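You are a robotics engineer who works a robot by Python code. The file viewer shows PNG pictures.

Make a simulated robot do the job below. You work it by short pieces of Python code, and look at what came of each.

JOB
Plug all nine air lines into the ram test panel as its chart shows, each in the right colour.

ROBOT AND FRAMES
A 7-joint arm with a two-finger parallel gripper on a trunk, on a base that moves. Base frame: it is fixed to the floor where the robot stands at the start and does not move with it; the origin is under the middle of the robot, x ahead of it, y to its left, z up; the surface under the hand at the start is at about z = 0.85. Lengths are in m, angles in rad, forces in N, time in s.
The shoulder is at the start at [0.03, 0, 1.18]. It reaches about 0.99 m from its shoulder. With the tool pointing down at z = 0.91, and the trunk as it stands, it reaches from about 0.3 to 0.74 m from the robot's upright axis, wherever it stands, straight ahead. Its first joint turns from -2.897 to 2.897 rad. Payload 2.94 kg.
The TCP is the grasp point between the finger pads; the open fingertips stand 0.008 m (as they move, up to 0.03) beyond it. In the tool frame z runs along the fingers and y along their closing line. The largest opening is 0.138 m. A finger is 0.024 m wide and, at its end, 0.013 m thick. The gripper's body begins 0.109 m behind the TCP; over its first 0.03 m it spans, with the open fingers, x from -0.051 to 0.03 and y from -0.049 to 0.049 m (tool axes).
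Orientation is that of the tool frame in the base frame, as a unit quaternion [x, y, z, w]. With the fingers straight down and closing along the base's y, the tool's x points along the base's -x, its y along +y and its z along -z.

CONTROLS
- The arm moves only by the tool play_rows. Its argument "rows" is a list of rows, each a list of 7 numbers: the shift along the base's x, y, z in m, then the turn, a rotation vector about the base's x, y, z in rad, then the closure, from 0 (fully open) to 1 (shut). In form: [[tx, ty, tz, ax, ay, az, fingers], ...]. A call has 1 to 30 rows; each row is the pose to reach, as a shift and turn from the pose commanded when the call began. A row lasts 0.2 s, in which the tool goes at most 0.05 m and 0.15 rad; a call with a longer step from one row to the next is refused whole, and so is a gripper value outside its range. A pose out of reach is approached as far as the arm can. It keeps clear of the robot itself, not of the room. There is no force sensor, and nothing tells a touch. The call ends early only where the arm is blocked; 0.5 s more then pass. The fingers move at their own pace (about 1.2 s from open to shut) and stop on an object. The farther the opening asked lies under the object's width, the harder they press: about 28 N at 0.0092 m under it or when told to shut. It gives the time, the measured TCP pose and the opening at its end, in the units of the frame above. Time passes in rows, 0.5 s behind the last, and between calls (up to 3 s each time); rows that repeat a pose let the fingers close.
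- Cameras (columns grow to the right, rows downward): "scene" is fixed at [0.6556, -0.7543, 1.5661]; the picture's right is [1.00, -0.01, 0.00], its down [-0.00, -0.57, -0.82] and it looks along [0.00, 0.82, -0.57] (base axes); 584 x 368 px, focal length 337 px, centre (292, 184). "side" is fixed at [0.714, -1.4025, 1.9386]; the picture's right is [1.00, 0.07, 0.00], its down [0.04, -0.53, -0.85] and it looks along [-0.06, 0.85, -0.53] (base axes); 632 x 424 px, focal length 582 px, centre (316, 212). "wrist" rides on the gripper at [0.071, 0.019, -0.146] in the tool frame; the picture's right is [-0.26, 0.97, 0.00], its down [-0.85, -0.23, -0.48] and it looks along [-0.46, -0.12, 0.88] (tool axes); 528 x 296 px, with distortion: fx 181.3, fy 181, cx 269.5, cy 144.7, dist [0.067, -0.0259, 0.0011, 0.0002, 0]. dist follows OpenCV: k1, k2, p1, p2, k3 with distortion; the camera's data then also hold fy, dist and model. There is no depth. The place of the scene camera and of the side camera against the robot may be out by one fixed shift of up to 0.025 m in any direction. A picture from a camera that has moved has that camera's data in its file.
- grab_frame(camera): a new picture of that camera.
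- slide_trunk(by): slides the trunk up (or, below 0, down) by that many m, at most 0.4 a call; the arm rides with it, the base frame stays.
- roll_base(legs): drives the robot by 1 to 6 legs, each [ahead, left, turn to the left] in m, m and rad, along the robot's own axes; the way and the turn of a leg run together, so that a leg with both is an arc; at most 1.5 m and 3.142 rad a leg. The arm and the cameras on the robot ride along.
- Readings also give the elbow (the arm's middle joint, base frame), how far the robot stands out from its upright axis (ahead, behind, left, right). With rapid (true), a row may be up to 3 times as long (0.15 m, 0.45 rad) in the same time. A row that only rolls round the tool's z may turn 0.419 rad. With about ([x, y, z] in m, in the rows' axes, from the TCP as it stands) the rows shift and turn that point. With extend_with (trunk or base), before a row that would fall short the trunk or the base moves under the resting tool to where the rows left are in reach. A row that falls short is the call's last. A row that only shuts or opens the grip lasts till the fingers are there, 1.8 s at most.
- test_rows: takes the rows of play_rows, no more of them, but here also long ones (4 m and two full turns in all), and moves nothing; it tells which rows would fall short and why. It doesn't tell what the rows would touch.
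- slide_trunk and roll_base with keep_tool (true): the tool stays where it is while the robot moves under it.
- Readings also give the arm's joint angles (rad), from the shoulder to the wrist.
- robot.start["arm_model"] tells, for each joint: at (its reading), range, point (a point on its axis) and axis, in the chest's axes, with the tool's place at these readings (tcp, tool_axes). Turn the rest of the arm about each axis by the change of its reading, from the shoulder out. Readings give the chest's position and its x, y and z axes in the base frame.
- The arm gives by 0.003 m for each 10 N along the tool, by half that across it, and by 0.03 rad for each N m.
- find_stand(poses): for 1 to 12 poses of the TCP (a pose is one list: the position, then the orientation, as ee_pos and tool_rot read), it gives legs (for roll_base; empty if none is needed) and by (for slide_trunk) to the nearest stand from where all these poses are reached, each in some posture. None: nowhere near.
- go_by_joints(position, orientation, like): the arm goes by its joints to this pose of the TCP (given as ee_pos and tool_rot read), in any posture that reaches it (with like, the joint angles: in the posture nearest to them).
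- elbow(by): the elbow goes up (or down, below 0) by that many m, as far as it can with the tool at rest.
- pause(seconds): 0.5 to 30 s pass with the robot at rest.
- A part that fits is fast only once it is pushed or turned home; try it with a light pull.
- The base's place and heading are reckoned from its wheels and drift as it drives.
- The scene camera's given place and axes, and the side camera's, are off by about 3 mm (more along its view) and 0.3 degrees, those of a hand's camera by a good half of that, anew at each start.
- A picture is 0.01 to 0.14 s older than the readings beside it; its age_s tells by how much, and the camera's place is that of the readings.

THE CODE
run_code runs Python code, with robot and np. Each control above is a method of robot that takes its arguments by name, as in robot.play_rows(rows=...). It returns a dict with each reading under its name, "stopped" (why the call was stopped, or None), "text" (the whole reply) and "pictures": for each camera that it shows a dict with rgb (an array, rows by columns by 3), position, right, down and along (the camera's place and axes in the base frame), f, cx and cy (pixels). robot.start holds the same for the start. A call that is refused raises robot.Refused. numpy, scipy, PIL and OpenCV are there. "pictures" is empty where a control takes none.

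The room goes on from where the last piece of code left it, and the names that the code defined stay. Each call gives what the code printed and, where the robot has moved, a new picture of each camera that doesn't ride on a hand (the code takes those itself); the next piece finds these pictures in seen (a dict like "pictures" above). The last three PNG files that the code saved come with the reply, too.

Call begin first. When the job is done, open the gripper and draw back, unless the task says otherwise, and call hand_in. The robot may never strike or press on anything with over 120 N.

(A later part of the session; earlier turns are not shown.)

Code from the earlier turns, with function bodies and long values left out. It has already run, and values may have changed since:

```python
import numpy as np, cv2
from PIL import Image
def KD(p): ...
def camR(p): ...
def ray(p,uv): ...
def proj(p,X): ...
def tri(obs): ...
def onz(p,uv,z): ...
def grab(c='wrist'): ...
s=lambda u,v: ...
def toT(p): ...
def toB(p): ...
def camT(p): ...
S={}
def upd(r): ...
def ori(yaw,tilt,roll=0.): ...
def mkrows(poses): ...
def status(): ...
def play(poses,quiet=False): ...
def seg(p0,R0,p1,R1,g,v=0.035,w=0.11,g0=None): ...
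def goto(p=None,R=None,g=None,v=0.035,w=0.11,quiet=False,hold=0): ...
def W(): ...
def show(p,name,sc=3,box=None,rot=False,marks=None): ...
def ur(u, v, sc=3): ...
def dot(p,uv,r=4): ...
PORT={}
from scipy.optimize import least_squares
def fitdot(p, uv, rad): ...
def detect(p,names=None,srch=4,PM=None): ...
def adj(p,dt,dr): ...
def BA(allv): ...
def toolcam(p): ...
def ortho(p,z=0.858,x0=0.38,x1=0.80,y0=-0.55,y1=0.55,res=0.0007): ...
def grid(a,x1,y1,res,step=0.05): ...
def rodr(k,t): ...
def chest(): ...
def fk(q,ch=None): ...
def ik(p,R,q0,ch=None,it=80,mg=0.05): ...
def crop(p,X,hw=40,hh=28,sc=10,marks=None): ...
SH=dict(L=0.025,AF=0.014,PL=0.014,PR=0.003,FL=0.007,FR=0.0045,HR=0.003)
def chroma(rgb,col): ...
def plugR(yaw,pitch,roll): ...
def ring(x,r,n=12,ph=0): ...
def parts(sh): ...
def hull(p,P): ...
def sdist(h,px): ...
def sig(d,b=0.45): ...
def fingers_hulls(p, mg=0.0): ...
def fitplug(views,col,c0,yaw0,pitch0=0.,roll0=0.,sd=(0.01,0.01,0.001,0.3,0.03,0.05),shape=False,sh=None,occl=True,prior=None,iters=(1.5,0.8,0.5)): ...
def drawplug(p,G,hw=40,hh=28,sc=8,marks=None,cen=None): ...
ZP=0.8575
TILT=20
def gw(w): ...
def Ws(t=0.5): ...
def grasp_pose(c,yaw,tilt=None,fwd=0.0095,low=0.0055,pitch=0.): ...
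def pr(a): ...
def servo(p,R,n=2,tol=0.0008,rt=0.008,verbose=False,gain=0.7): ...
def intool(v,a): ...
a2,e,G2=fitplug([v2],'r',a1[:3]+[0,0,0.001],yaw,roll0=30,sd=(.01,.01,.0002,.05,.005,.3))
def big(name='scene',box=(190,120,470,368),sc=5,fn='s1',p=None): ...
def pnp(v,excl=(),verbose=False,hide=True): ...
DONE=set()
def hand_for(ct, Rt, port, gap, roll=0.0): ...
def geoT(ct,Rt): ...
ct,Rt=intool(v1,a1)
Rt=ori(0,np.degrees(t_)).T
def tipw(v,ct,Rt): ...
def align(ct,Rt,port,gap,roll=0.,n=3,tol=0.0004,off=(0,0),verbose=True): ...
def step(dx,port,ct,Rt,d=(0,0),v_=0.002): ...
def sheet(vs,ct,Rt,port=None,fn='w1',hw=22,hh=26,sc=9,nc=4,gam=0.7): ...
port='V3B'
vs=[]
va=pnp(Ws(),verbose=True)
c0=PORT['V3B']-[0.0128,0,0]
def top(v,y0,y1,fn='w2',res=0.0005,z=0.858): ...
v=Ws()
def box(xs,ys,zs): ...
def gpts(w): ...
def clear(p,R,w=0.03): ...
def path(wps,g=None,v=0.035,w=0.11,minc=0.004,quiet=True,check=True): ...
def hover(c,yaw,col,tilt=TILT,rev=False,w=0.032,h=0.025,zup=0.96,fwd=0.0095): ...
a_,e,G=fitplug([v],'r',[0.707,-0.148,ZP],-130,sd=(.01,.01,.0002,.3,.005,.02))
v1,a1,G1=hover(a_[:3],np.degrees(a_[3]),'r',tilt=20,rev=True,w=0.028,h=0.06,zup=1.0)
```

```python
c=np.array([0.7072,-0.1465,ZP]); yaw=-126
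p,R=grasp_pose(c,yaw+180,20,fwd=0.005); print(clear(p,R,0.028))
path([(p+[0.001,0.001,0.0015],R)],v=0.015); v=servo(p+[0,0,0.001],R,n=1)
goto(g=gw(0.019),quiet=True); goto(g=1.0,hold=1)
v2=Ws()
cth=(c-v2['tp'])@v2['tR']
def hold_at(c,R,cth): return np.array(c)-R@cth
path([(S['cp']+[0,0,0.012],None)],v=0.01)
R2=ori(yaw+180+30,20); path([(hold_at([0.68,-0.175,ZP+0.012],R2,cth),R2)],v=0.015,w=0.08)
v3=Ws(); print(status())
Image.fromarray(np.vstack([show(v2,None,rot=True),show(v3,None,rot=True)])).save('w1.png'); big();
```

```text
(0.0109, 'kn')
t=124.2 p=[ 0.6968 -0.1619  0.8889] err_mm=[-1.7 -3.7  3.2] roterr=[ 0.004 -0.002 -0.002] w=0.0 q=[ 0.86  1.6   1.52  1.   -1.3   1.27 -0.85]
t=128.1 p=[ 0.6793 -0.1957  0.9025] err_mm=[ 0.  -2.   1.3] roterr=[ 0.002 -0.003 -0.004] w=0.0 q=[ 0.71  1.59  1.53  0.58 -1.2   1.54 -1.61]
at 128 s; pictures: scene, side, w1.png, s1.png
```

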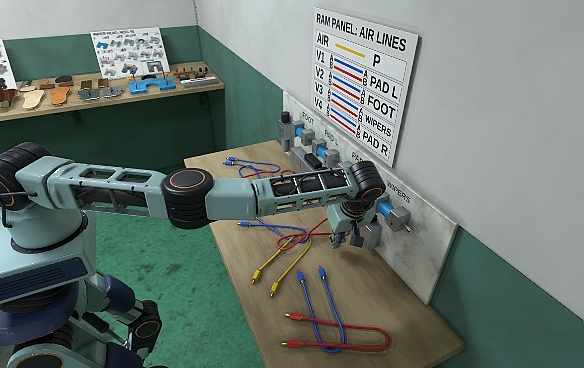

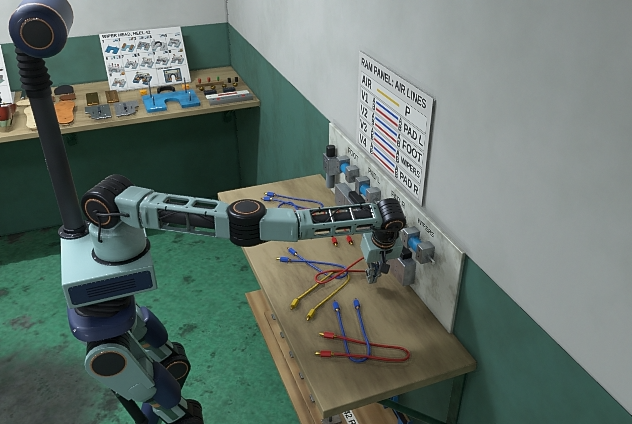

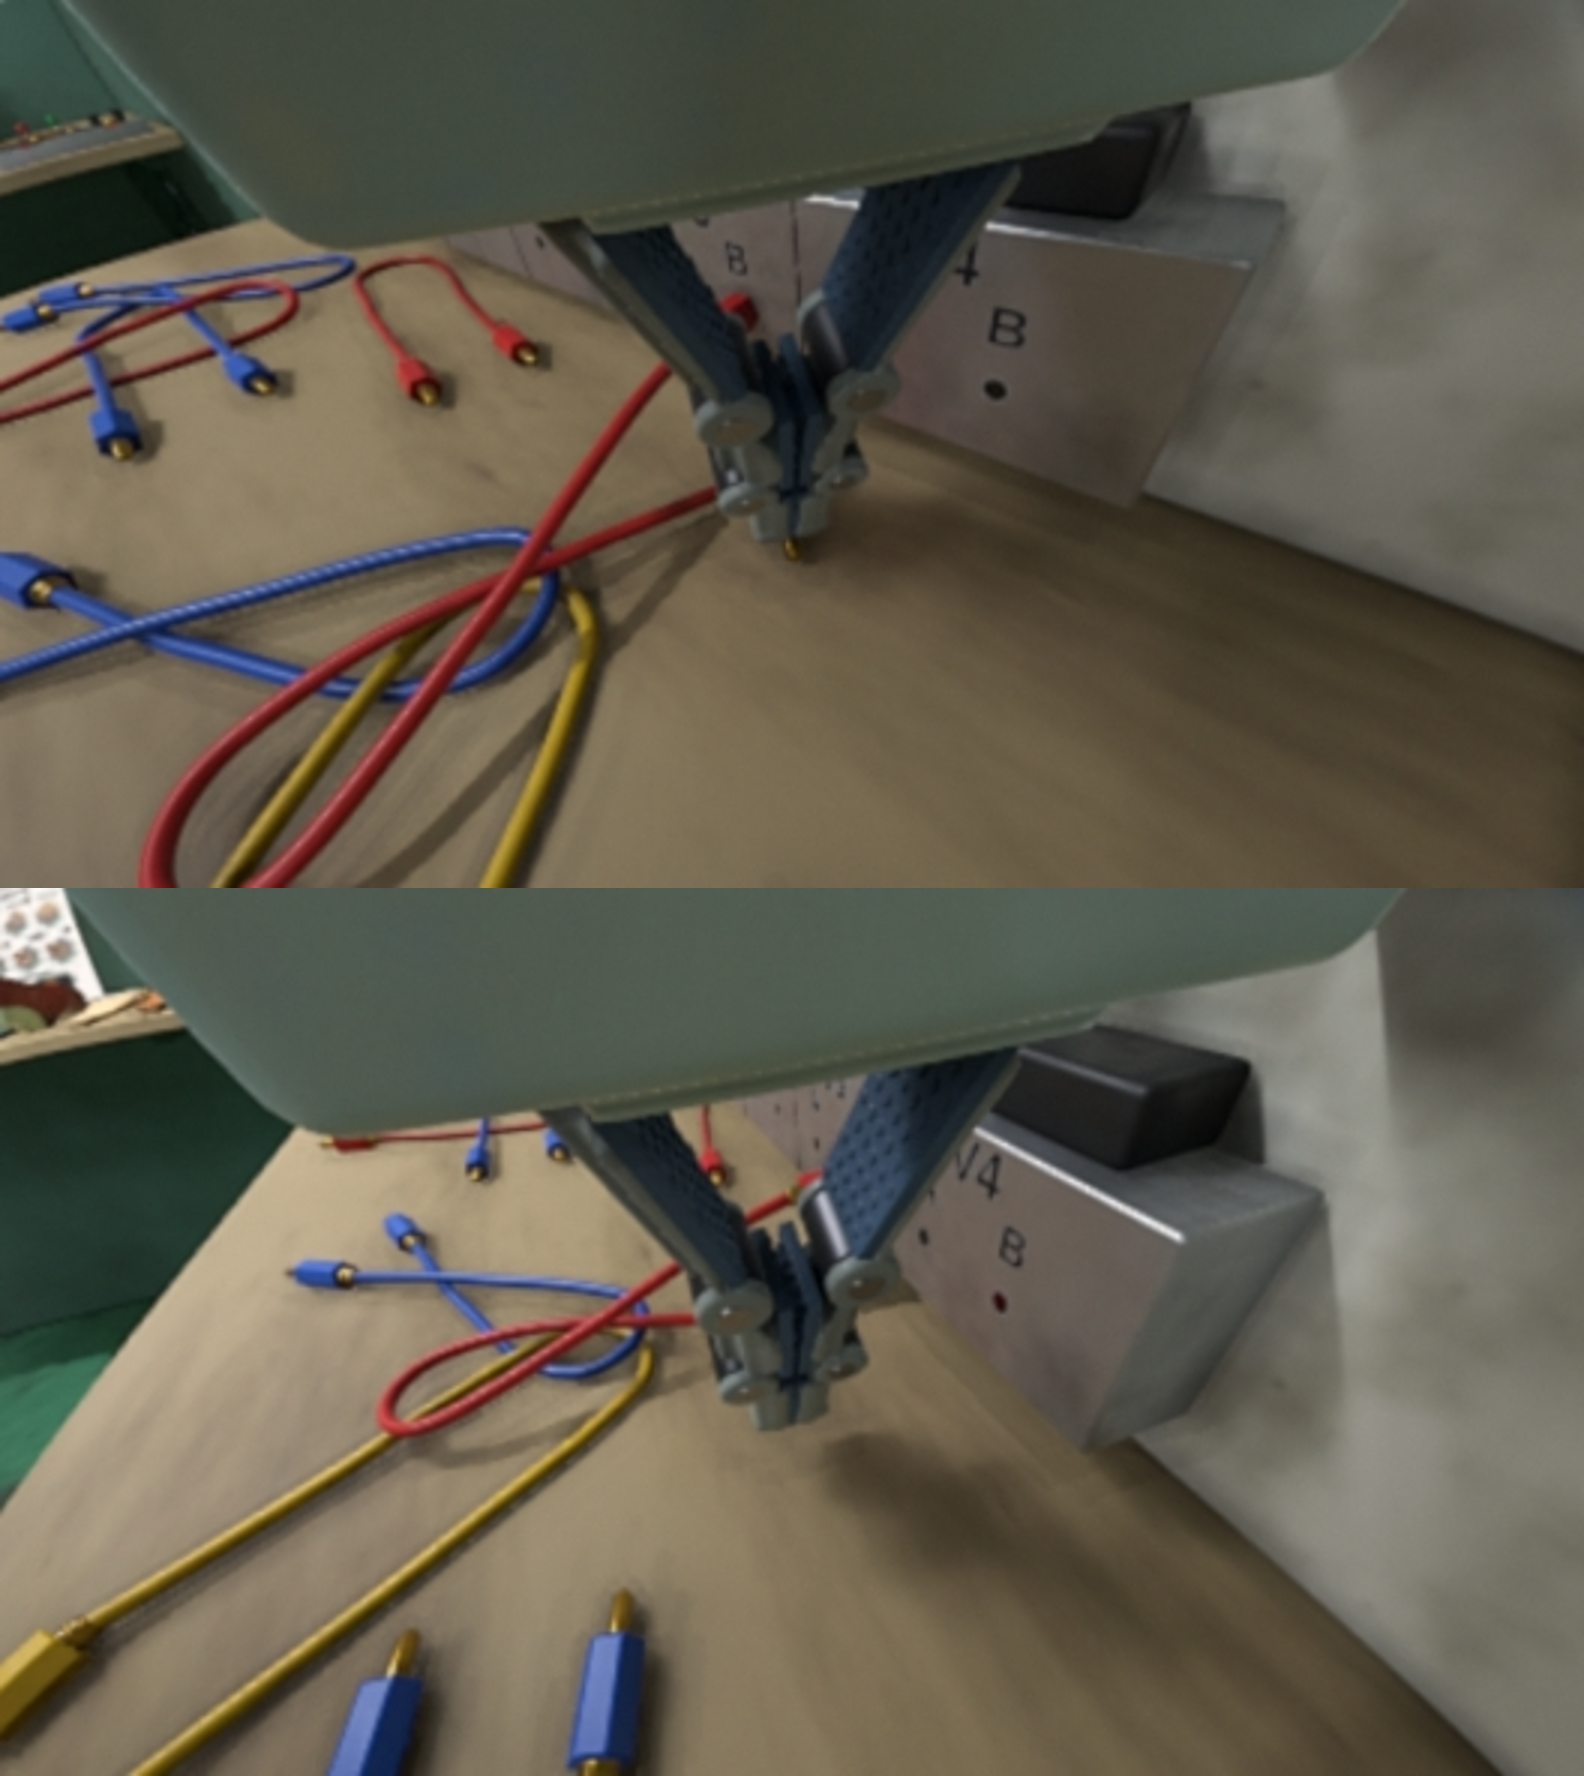

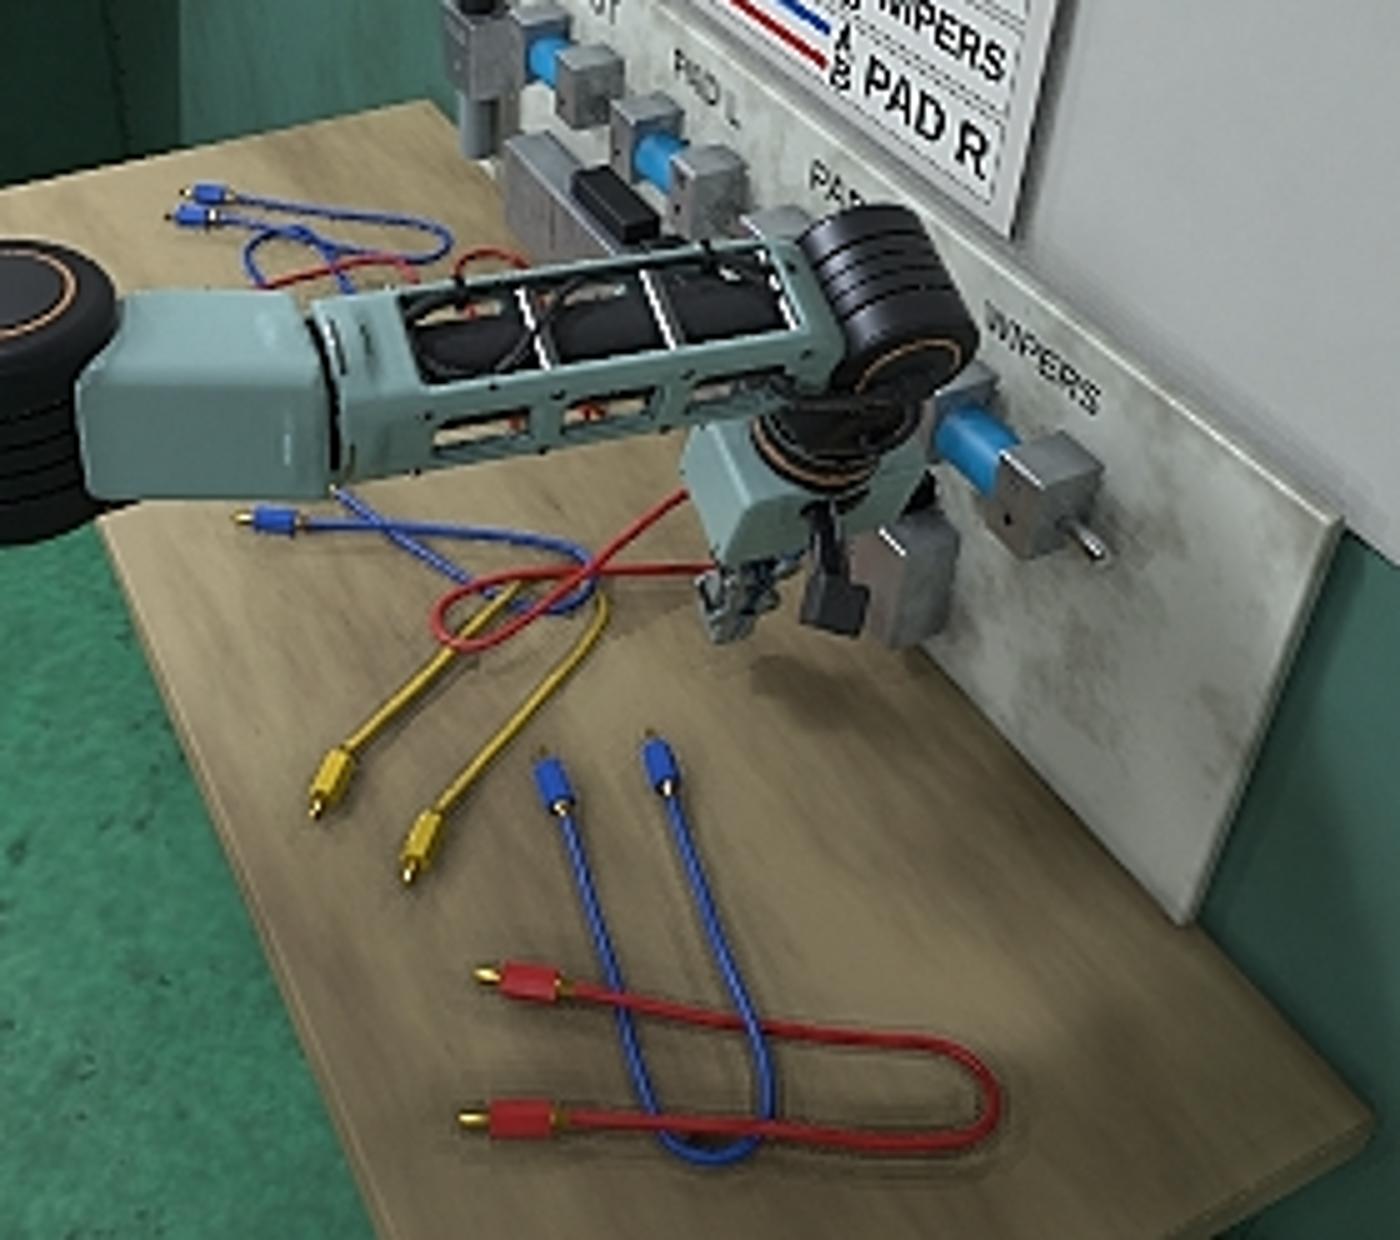

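```python
R=ori(20,20)
goto(g=gw(0.022),quiet=True)
path([(S['cp']+[0,0,0.02],None),([0.68,-0.25,0.93],R),([0.68,-0.25,0.889],R)],v=0.02)
for i in range(9):
    goto(S['cp']+[0,0,-0.001],quiet=True); v=Ws()
    cz=(v['tp']+v['tR']@[0.012,0,0.03])[2]
    print(round(S['cp'][2],4),'corner z',round(cz,4),'lag',np.round((v['tp']-S['cp'])*1000,1),S['w'])
    if cz-(S['cp']+S['cR']@[0.012,0,0.03])[2]>0.0035: break
show(v,'w1',rot=True)
goto(S['cp']+[0,0,0.03],quiet=True)
```

```text
0.888 corner z 0.8565 lag [ 0.7 -2.4  0.8] 0.0218
0.887 corner z 0.8555 lag [-0.3 -2.3  0.8] 0.0218
0.886 corner z 0.854 lag [-1.3 -1.9  0.3] 0.0218
0.885 corner z 0.8532 lag [ 0.1 -2.2  0.5] 0.0218
0.884 corner z 0.8525 lag [ 0.2 -2.2  0.8] 0.0218
0.883 corner z 0.8513 lag [ 0.6 -1.7  0.6] 0.0218
0.882 corner z 0.8513 lag [ 0.6 -1.7  1.6] 0.0218
0.881 corner z 0.8502 lag [ 0.5 -2.8  1.5] 0.0218
0.88 corner z 0.8499 lag [ 0.5 -2.8  2.2] 0.0218
at 142 s; pictures: scene, side, w1.png
```

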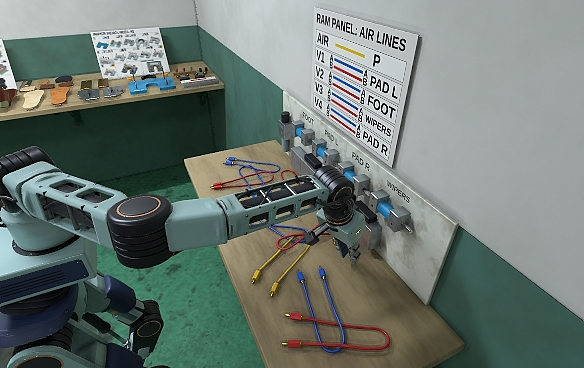

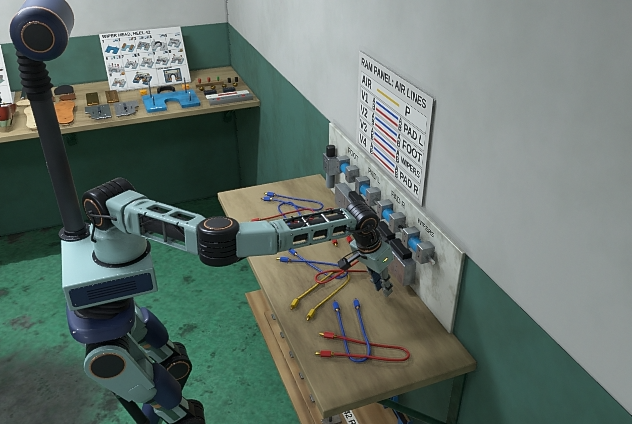

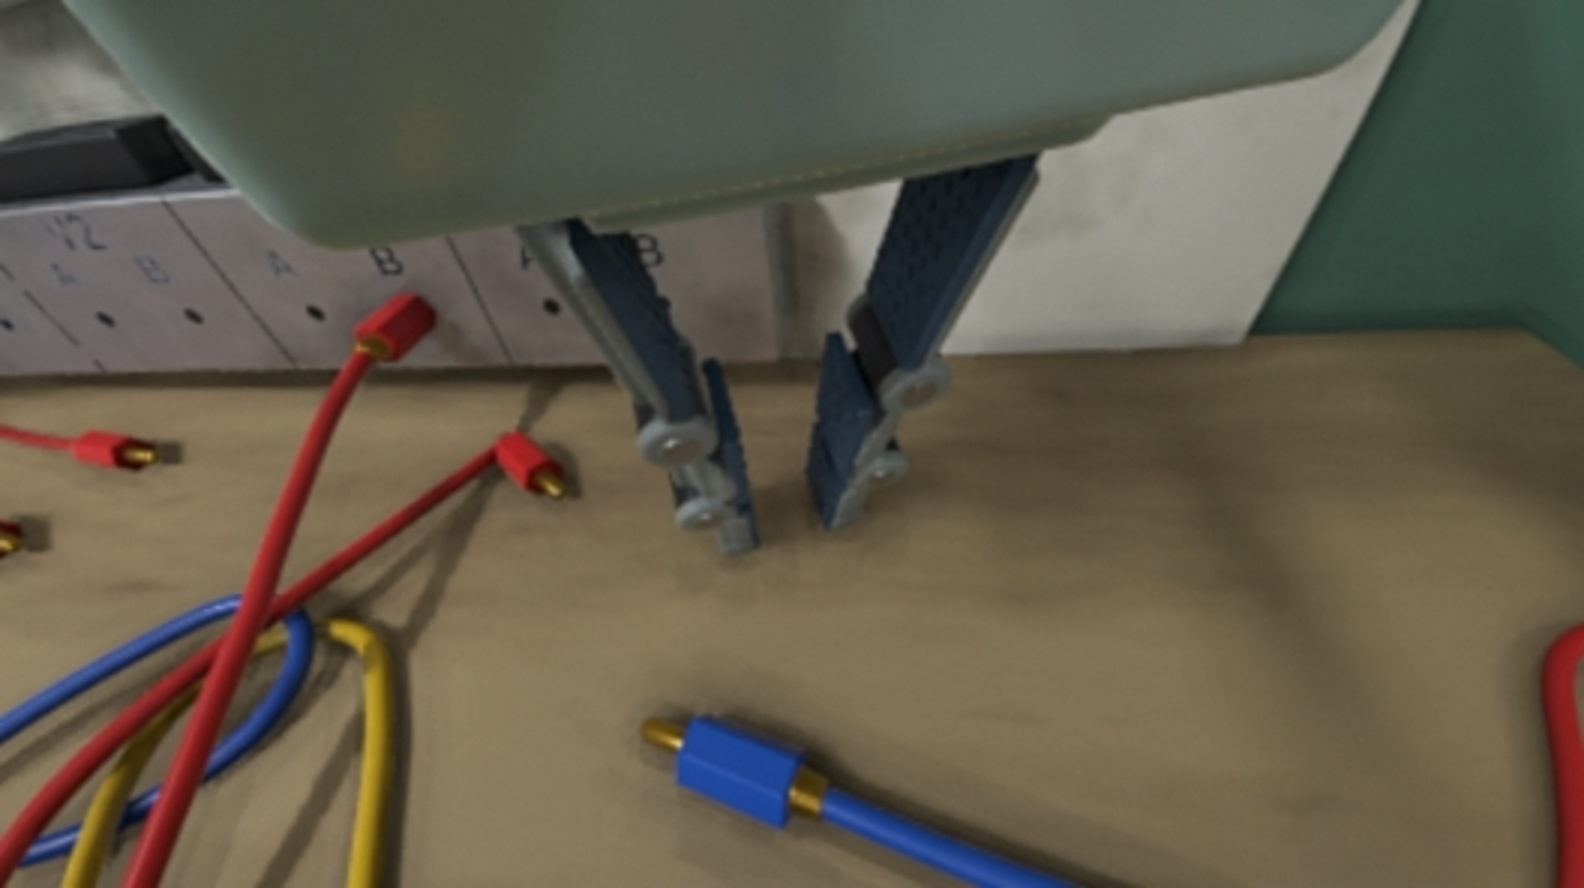

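```python
ZP=0.8573
def grasp_pose(c,yaw,tilt=None,fwd=0.0095,low=0.0064,pitch=0.):
    tilt=TILT if tilt is None else tilt
    R=ori(yaw,tilt+pitch); Rp=plugR(np.radians(yaw),np.radians(pitch),0); t=np.radians(tilt)
    corner=np.array(c)+Rp@np.array([fwd-0.024*np.cos(t),0,-low])
    return corner-R@np.array([0.012,0,0.030]),R
vA=pnp(v,verbose=True)
a_,e,G=fitplug([vA],'r',[0.707,-0.146,ZP],-126,sd=(.01,.01,.0002,.3,.005,.02),iters=(2.5,1.5,.8,.5)); print(pr(a_),e)
v1,a1,G1=hover(a_[:3],np.degrees(a_[3]),'r',tilt=20,rev=True,w=0.028,h=0.02,zup=0.94,fwd=0.008)
v1=pnp(v1,verbose=True)
a2,e,G2=fitplug([vA,v1],'r',a1[:3],np.degrees(a1[3]),sd=(.01,.01,.005,.3,.2,.3)); print(pr(a2),e)
Image.fromarray(np.hstack([drawplug(vA,G2,30,30,12),drawplug(v1,G2,30,30,12)])).save('w1.png')
```

```text
pnp ['V2A', 'V2B', 'V3A'] shift [-0.6  0.6 -0.2 -1.2  0.1  1.1] res 0.11
c=[ 0.7112 -0.1404  0.8573] ypr=[-114.8    0.    -2.7] 0.2874943200275329
clear at grasp (0.0014, 'kn')
Traceback (most recent call last):
  File "code26", line 10, in <module>
    v1,a1,G1=hover(a_[:3],np.degrees(a_[3]),'r',tilt=20,rev=True,w=0.028,h=0.02,zup=0.94,fwd=0.008)
             ~~~~~^^^^^^^^^^^^^^^^^^^^^^^^^^^^^^^^^^^^^^^^^^^^^^^^^^^^^^^^^^^^^^^^^^^^^^^^^^^^^^^^^
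  File "code23", line 32, in hover
    path([([S['cp'][0],S['cp'][1],max(zup,S['cp'][2])],None),([p[0],p[1],max(zup,p[2]+h)],R),(p+[0,0,h],R)])
    ~~~~^^^^^^^^^^^^^^^^^^^^^^^^^^^^^^^^^^^^^^^^^^^^^^^^^^^^^^^^^^^^^^^^^^^^^^^^^^^^^^^^^^^^^^^^^^^^^^^^^^^^
  File "code23", line 26, in path
    if cs[0]<minc: raise RuntimeError(f'clearance {cs}')
                   ^^^^^^^^^^^^^^^^^^^^^^^^^^^^^^^^^^^^^
RuntimeError: clearance (0.0012, 'kn')
at 142 s; pictures: scene, side
```

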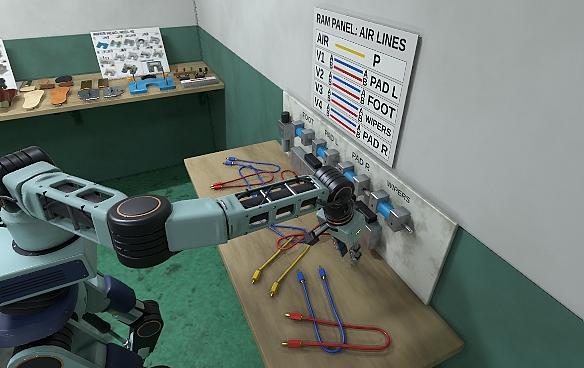

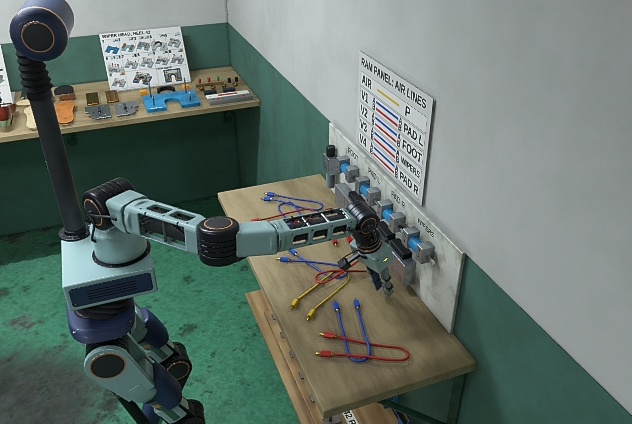

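```python
THR=dict(r=0.25,b=0.13,y=0.30)
def thinmask(p,col,X):
    c=chroma(p['rgb'],col); m=(c>THR[col]).astype(np.uint8); up=3
    mu=(cv2.resize(c,None,fx=up,fy=up,interpolation=cv2.INTER_LINEAR)>THR[col]).astype(np.uint8)
    r=int(round(0.0050*181/max(0.05,(X-p['position'])@p['along'])*up))
    op=cv2.morphologyEx(mu,cv2.MORPH_OPEN,cv2.getStructuringElement(cv2.MORPH_ELLIPSE,(2*r+1,2*r+1)))
    k=int(r*0.45); near=cv2.dilate(op,cv2.getStructuringElement(cv2.MORPH_ELLIPSE,(2*k+1,2*k+1)))
    thin=cv2.dilate(mu&(1-near),cv2.getStructuringElement(cv2.MORPH_ELLIPSE,(2*k+5,2*k+5)))
    return thin[1::up,1::up]>0
def fitplug(views,col,c0,yaw0,pitch0=0.,roll0=0.,sd=(0.01,0.01,0.0002,0.3,0.005,0.02),sh=None,occl=True,prior=None,iters=(2.5,1.5,0.8,0.5,0.5),thin=True):
    sh=dict(sh or SH); a=np.r_[c0,np.radians([yaw0,pitch0,roll0])]; a0=a.copy() if prior is None else np.array(prior,float); sd=np.array(sd)
    PP=parts(sh)
    def geo(a):
        R=plugR(*a[3:6]); return {k:v@R.T+a[:3] for k,v in PP.items()}
    TM=[thinmask(p,col,np.array(c0)) if thin else np.zeros((296,528),bool) for p in views]
    FH=[fingers_hulls(p) if occl and 'w' in p else [] for p in views]
    for b in iters:
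        G=geo(a); data=[]
        for p,tm,fhs in zip(views,TM,FH):
            h=hull(p,G['body']); mg=3+b*4; lo=np.clip(np.floor(h.min(0)-mg),0,[527,295]).astype(int); hi=np.clip(np.ceil(h.max(0)+mg),0,[527,295]).astype(int)
            yy,xx=np.mgrid[lo[1]:hi[1]+1,lo[0]:hi[0]+1]; px=np.c_[xx.ravel(),yy.ravel()].astype(float); c=chroma(p['rgb'],col)[yy,xx].ravel()
            d=sdist(h,px); keep=(d<mg)&~tm[yy,xx].ravel()
            ax=plugR(*a[3:6])[:,0]; behind=(p['position']-a[:3])@ax<0
            if b<1:
                if behind: keep&=(sdist(hull(p,G['fer']),px)>0.8)
                else: keep&=(sdist(hull(p,G['pin']),px)>0.8)
                if col=='y': keep&=((sdist(hull(p,G['pin']),px)>1)&(sdist(hull(p,G['fer']),px)>1))|(d<-1)
            for fh in fhs: keep&=sdist(fh,px)>1.2
            if (keep&(d<0)).sum()<8: continue
            fg=np.percentile(c[keep&(d<0)],75); bg=np.percentile(c[keep&(d>0)],40)
            data.append((p,px[keep],np.clip(((c[keep]-bg)/(fg-bg)-0.5)*1.2+0.5,0,1)))
        def f(a):
            B=PP['body']@plugR(*a[3:6]).T+a[:3]; return np.concatenate([(sig(sdist(hull(p,B),px),b)-al)/0.3 for p,px,al in data]+[3*(a-a0)/sd])
        so=least_squares(f,a,x_scale=np.r_[[1e-3]*3,[0.05]*3],max_nfev=25); a=so.x
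    return a,np.sqrt(np.mean(so.fun**2))*0.3,geo(a)
R=ori(50,20); path([([0.685,-0.175,0.945],R)]); vB=pnp(Ws(),verbose=True)
a1,e,G1=fitplug([vB],'r',[0.707,-0.146,ZP],-126); print(pr(a1),e)
a2,e,G2=fitplug([vA,vB],'r',a1[:3],np.degrees(a1[3]),sd=(.01,.01,.005,.3,.3,.3)); print(pr(a2),e)
Image.fromarray(np.hstack([drawplug(vA,G2,24,24,11),drawplug(vB,G2,24,24,11),drawplug(vB,G1,24,24,11)])).save('w1.png')
```

```text
c=[ 0.7085 -0.1451  0.8573] ypr=[-125.7   -0.    -0. ] 0.05907812400075647
c=[ 0.7081 -0.1459  0.8586] ypr=[-128.1    5.9  -14.4] 0.07832549367651698
at 144 s; pictures: scene, side, w1.png
```

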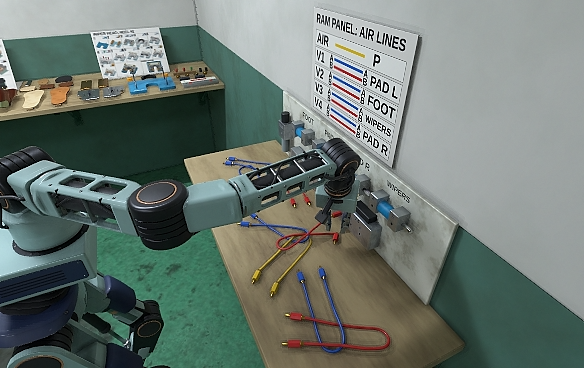

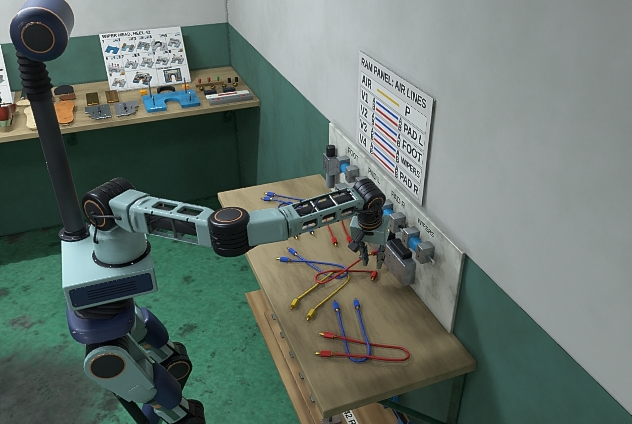

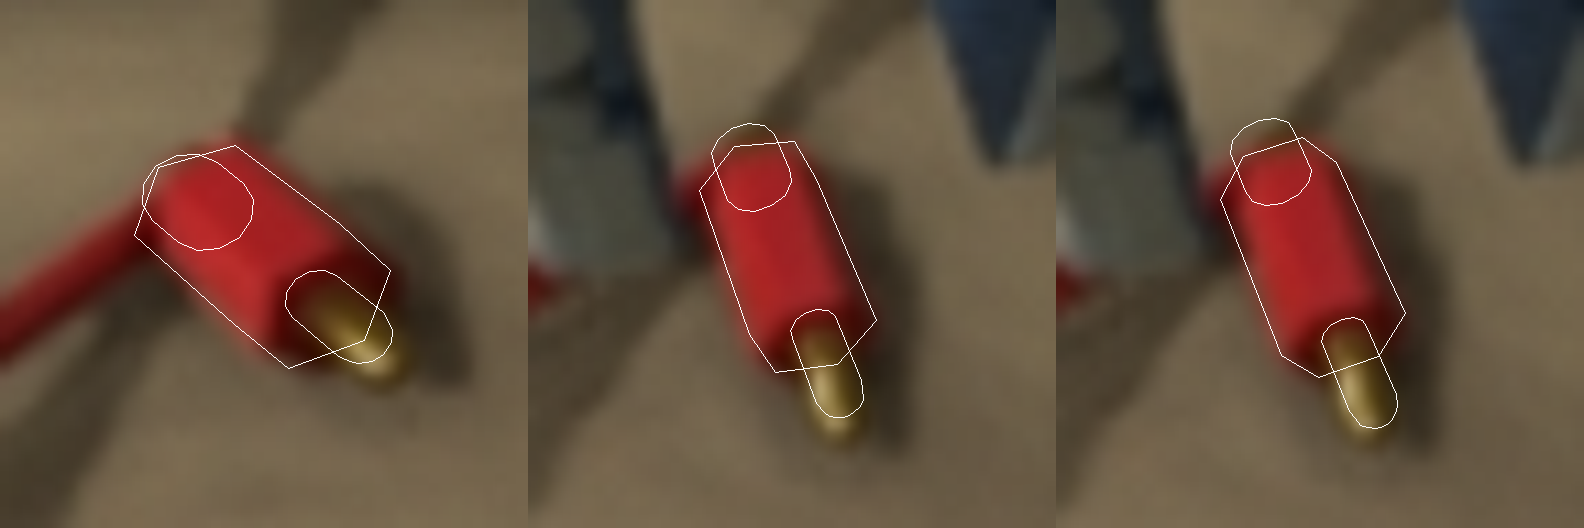

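```python
SH.update(L=0.0257,AF=0.0138,PL=0.014); TIP=SH['L']/2+SH['PL']
def close_check():
    goto(g=gw(0.019),quiet=True); goto(g=1.0,hold=1,quiet=True); v=Ws(); print('closed',status())
    if not 0.012<S['w']<0.018: raise RuntimeError(f"width {S['w']}")
    return v
c=np.array([0.7081,-0.1456,ZP]); yaw=-126
p,R=grasp_pose(c,yaw+180,20,fwd=0.008); print(clear(p,R,0.028))
path([(p+[0.001,0.002,0.03],R),(p+[0.001,0.002,0.002],R)],v=0.015); v=servo(p,R,n=2,verbose=True)
v2=close_check()
cth=(c-v2['tp'])@v2['tR']
path([(S['cp']+[0,0,0.012],None)],v=0.01)
R2=ori(yaw+180+30,20); path([(hold_at([0.68,-0.175,ZP+0.012],R2,cth),R2)],v=0.015,w=0.08)
v3=Ws(); print(status())
Image.fromarray(np.vstack([show(v2,None,rot=True),show(v3,None,rot=True)])).save('w1.png')
```

```text
(0.0082, 'kn')
   servo [-0.3  0.8 -2.3] [-0.003  0.002  0.005]
   servo [-0.9 -0.5 -1.2] [-0.004  0.002 -0.005]
   servo [-0.9 -0.5 -1.2] [-0.004  0.001 -0.005]
closed t=150.0 p=[ 0.7004 -0.1563  0.8841] err_mm=[ 0.1 -2.   1.3] roterr=[ 0.003 -0.003 -0.002] w=0.0158 q=[ 0.84  1.58  1.49  0.99 -1.27  1.26 -0.85]
t=153.2 p=[ 0.6768 -0.1905  0.8962] err_mm=[-1.9 -2.2  0.2] roterr=[ 0.002 -0.003 -0.001] w=0.0152 q=[ 0.72  1.57  1.52  0.61 -1.18  1.54 -1.58]
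at 153 s; pictures: scene, side, w1.png
```

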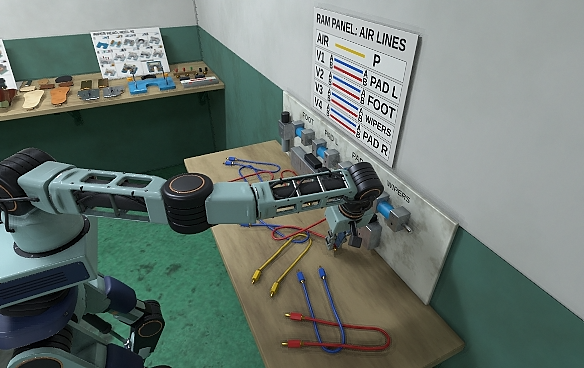

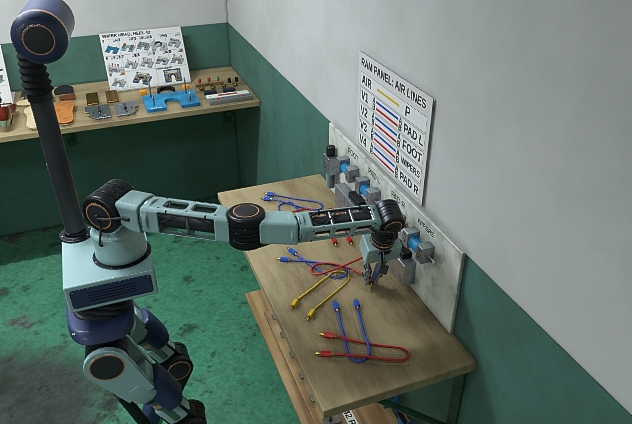

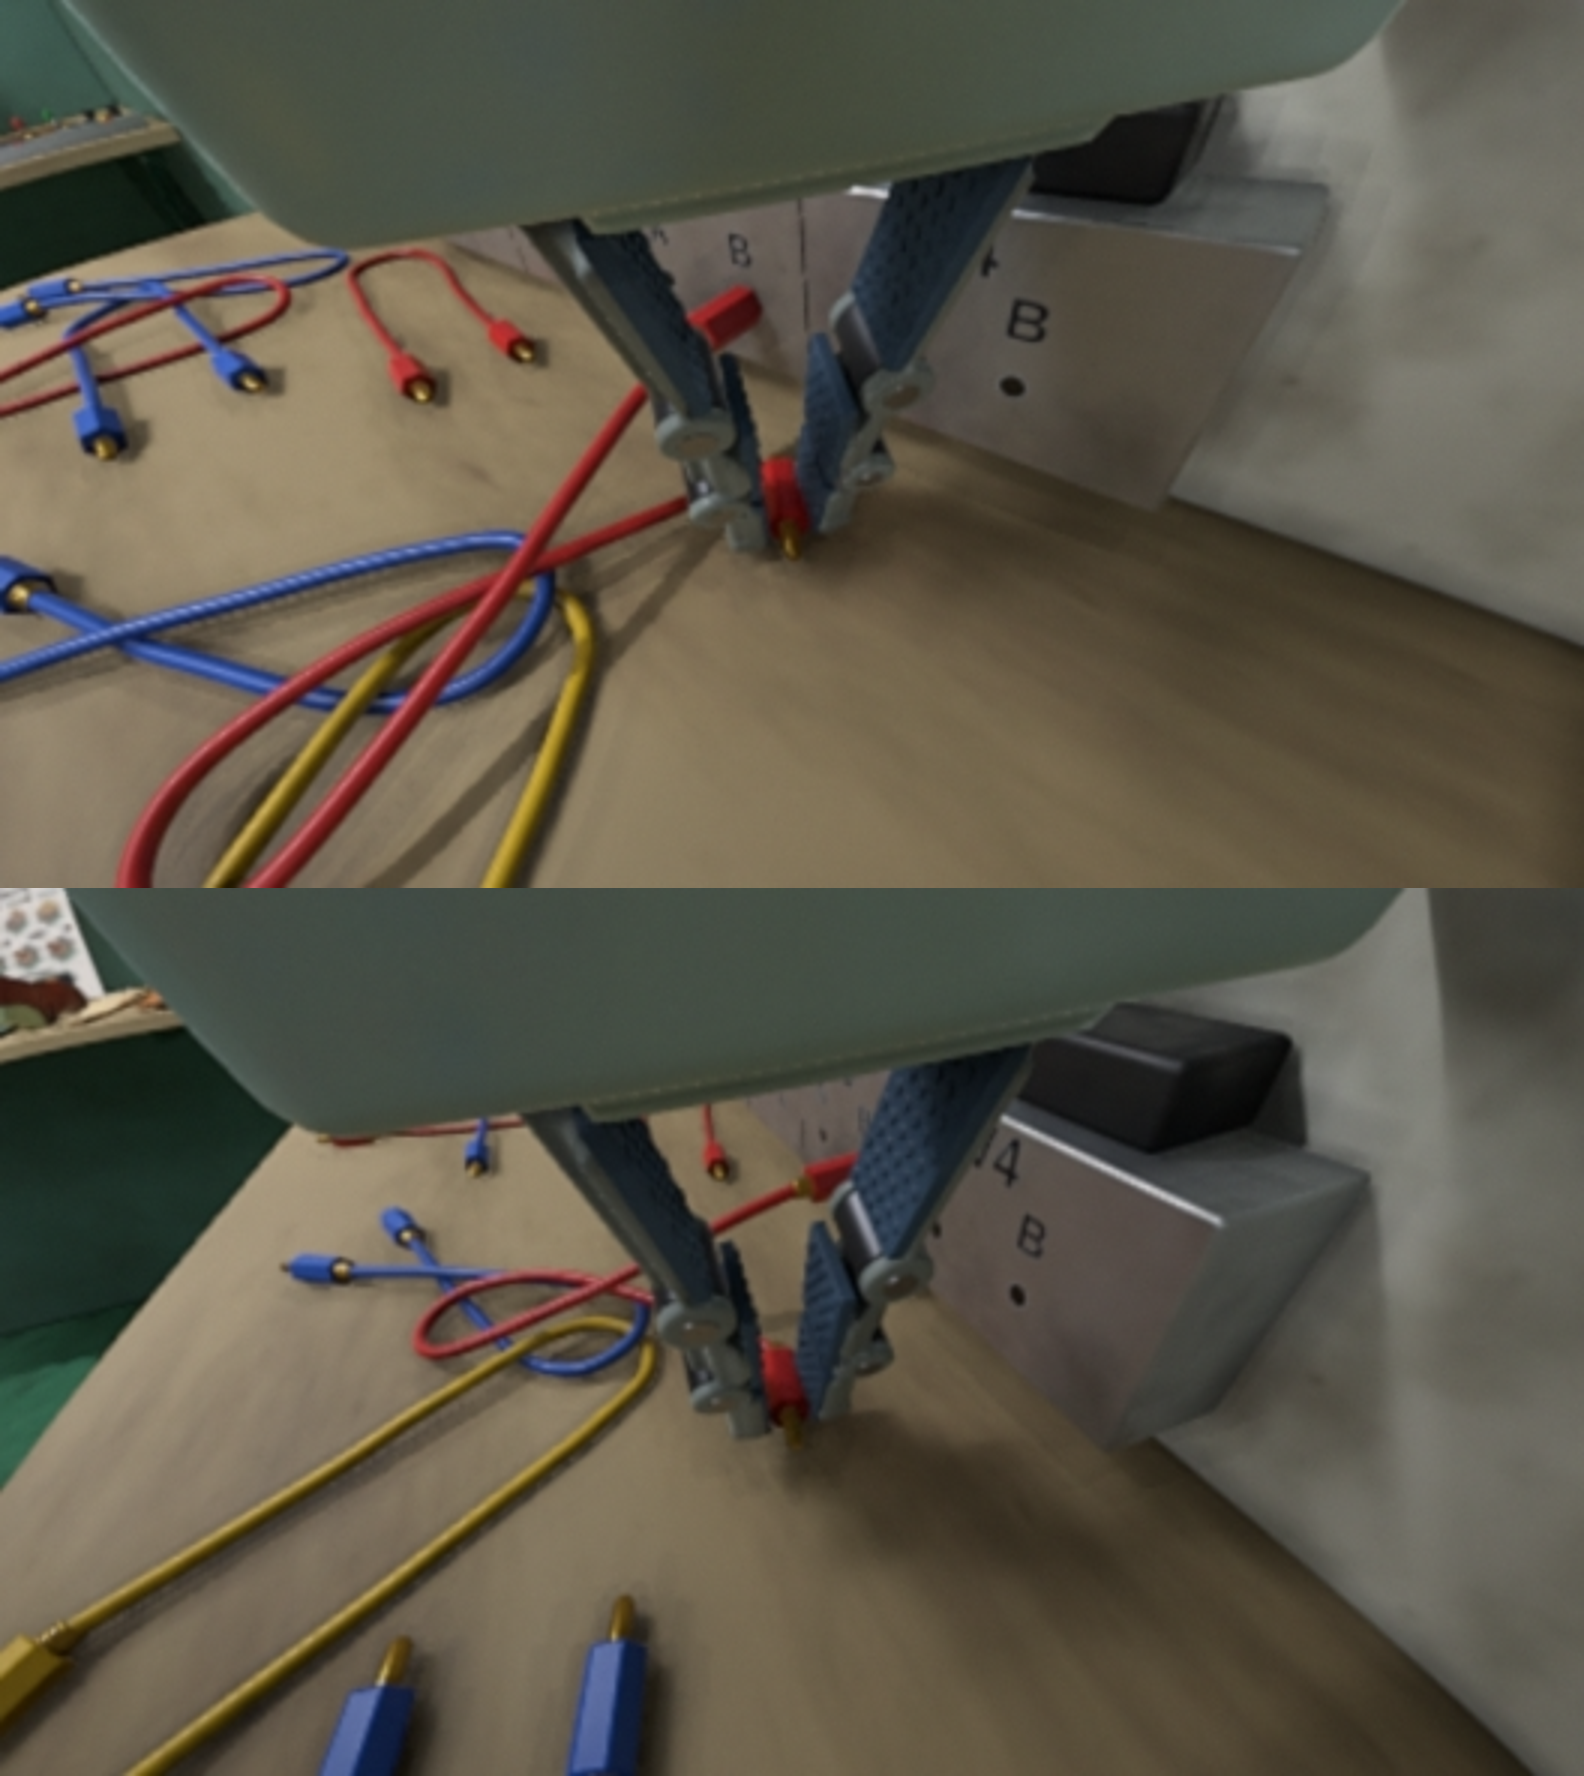

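```python
R3=ori(130,-10); p3=hold_at([0.695,-0.158,ZP+0.022],R3,cth); print(clear(p3,R3))
Rm=ori(105,5)
path([(hold_at([0.68,-0.17,ZP+0.025],Rm,cth),Rm),(p3,R3)],v=0.015,w=0.08)
v3=Ws(); print(status())
path([(p3+[0,0,-0.013],R3)],v=0.005)
goto(g=gw(0.028),hold=1)
path([(S['cp']+[0,0,0.02],None),(S['cp']+[-0.02,-0.03,0.06],None),([0.67,-0.17,0.95],ori(0,20))],v=0.02)
v4=Ws()
Image.fromarray(np.vstack([show(v3,None,rot=True),show(v4,None,rot=True)])).save('w1.png')
```

```text
(0.0098, 'body')
t=156.7 p=[ 0.6939 -0.1594  0.91  ] err_mm=[ 0.  -2.8  0.8] roterr=[ 0.003  0.    -0.002] w=0.0152 q=[ 0.71  1.44  1.38  1.07 -1.52  1.41 -1.91]
t=158.6 p=[ 0.6925 -0.1592  0.8955] err_mm=[-1.4 -2.6 -0.7] roterr=[ 0.002  0.001 -0.002] w=0.0279 q=[ 0.71  1.45  1.36  1.07 -1.53  1.39 -1.9 ]
at 165 s; pictures: scene, side, w1.png
```

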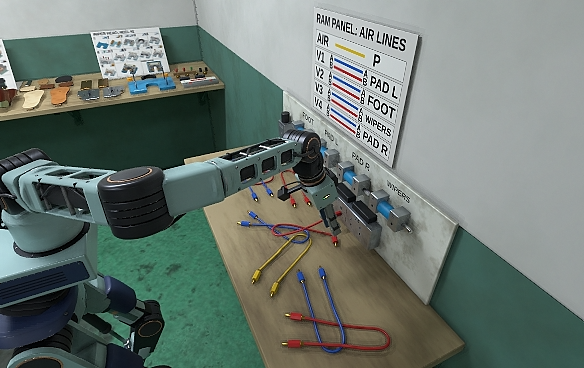

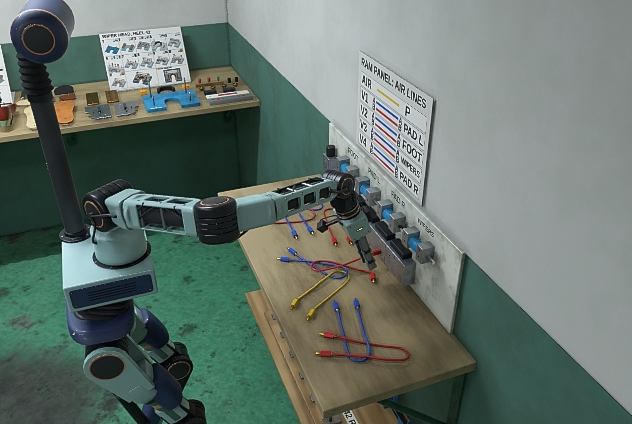

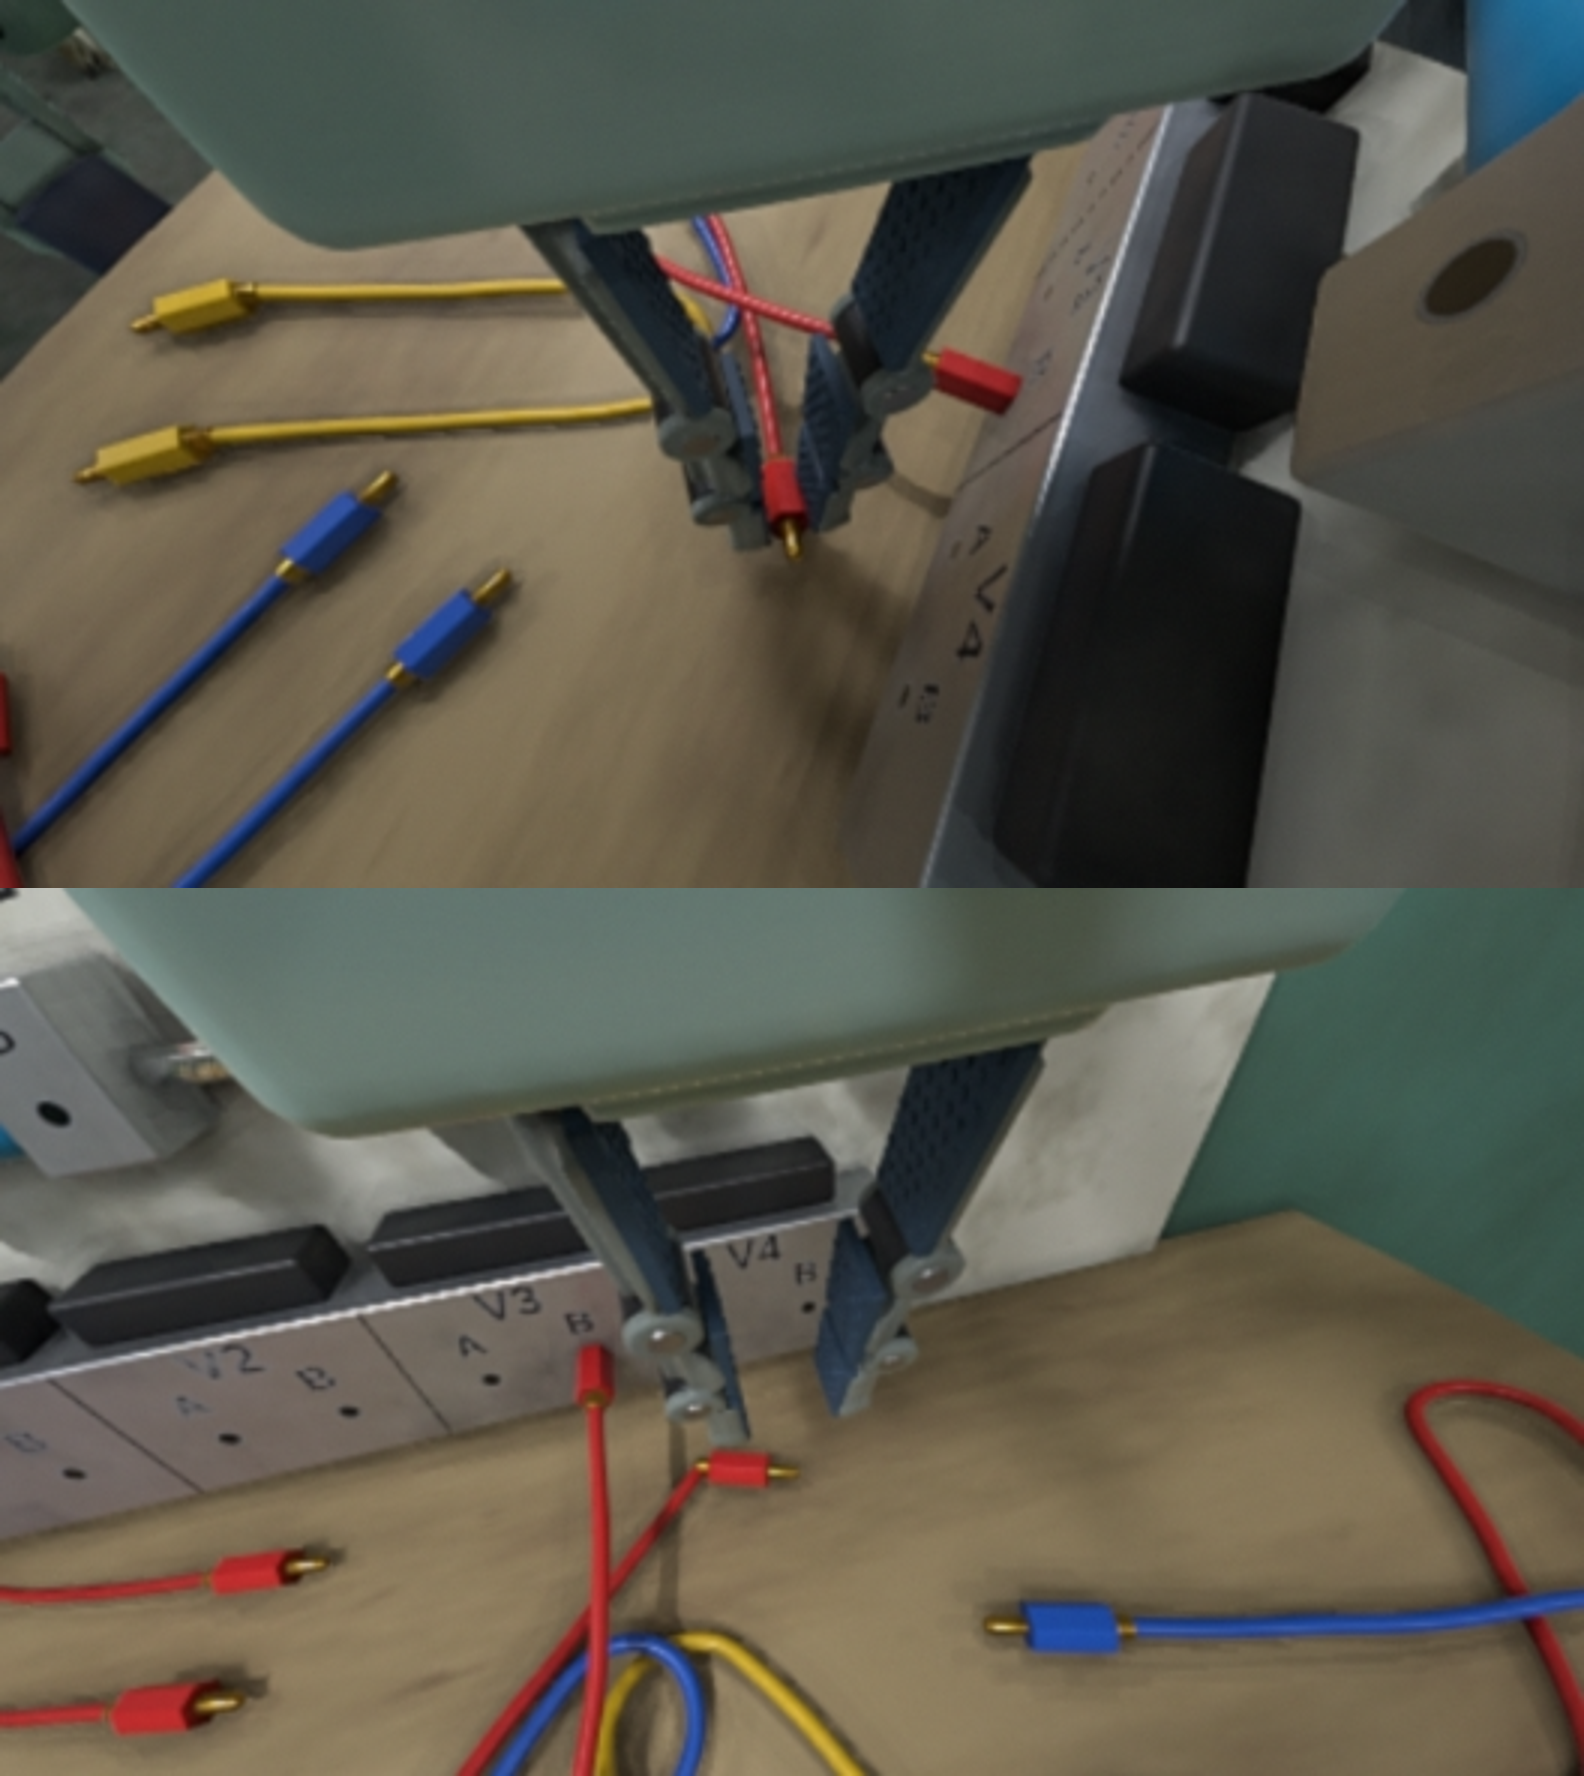

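```python
v4=pnp(v4); a1,e,G1=fitplug([v4],'r',[0.70,-0.165,ZP],-103); print(pr(a1),e)
def hose_end(a): return a[:3]-plugR(*a[3:6])[:,0]*(SH['L']/2+SH['FL'])
he_=hose_end(a1); print('hose end',he_)
def tip_pose(x,y,R,zc=0.8522):
    # tool pose with the middle of the fingertips' end over (x,y), their lowest corner at zc
    P=box((-.012,.012),(-.013,.013),(0.03,))@R.T; m=R@np.array([0,0,0.03])
    return np.array([x-m[0],y-m[1],zc-P[:,2].min()])
R=ori(0,12); y_=he_[1]-0.024-0.013
goto(g=1.0,quiet=True)
p0=tip_pose(0.668,y_,R); p1=tip_pose(he_[0]+0.012,y_,R); print(clear(p1,R,0))
path([(p0+[0,0,0.03],R),(p0,R)],v=0.02); v=servo(p0,R,n=1,verbose=True); vs=[v]
path([(S['cp']+p1-p0,None)],v=0.005); vs.append(Ws())
path([(S['cp']+[-0.008,-0.004,0.003],None),(S['cp']+[-0.025,-0.005,0.05],None),([0.68,-0.17,0.945],ori(-20,20))],v=0.02); goto(g=gw(0.03),quiet=True)
v4=pnp(Ws()); vs.append(v4)
Image.fromarray(np.hstack([crop(v,he_,50,50,5) for v in vs])).save('w1.png')
```

```text
c=[ 0.7028 -0.1513  0.8573] ypr=[-112.3   -0.     0. ] 0.07657789932263022
hose end [ 0.7103 -0.1329  0.8573]
(0.0052, 'mod')
   servo [-1.5  2.1 -1. ] [-0.002  0.01  -0.003]
   servo [ 1.4  0.7 -0.1] [ 0.003 -0.003 -0.003]
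at 174 s; pictures: scene, side, w1.png
```

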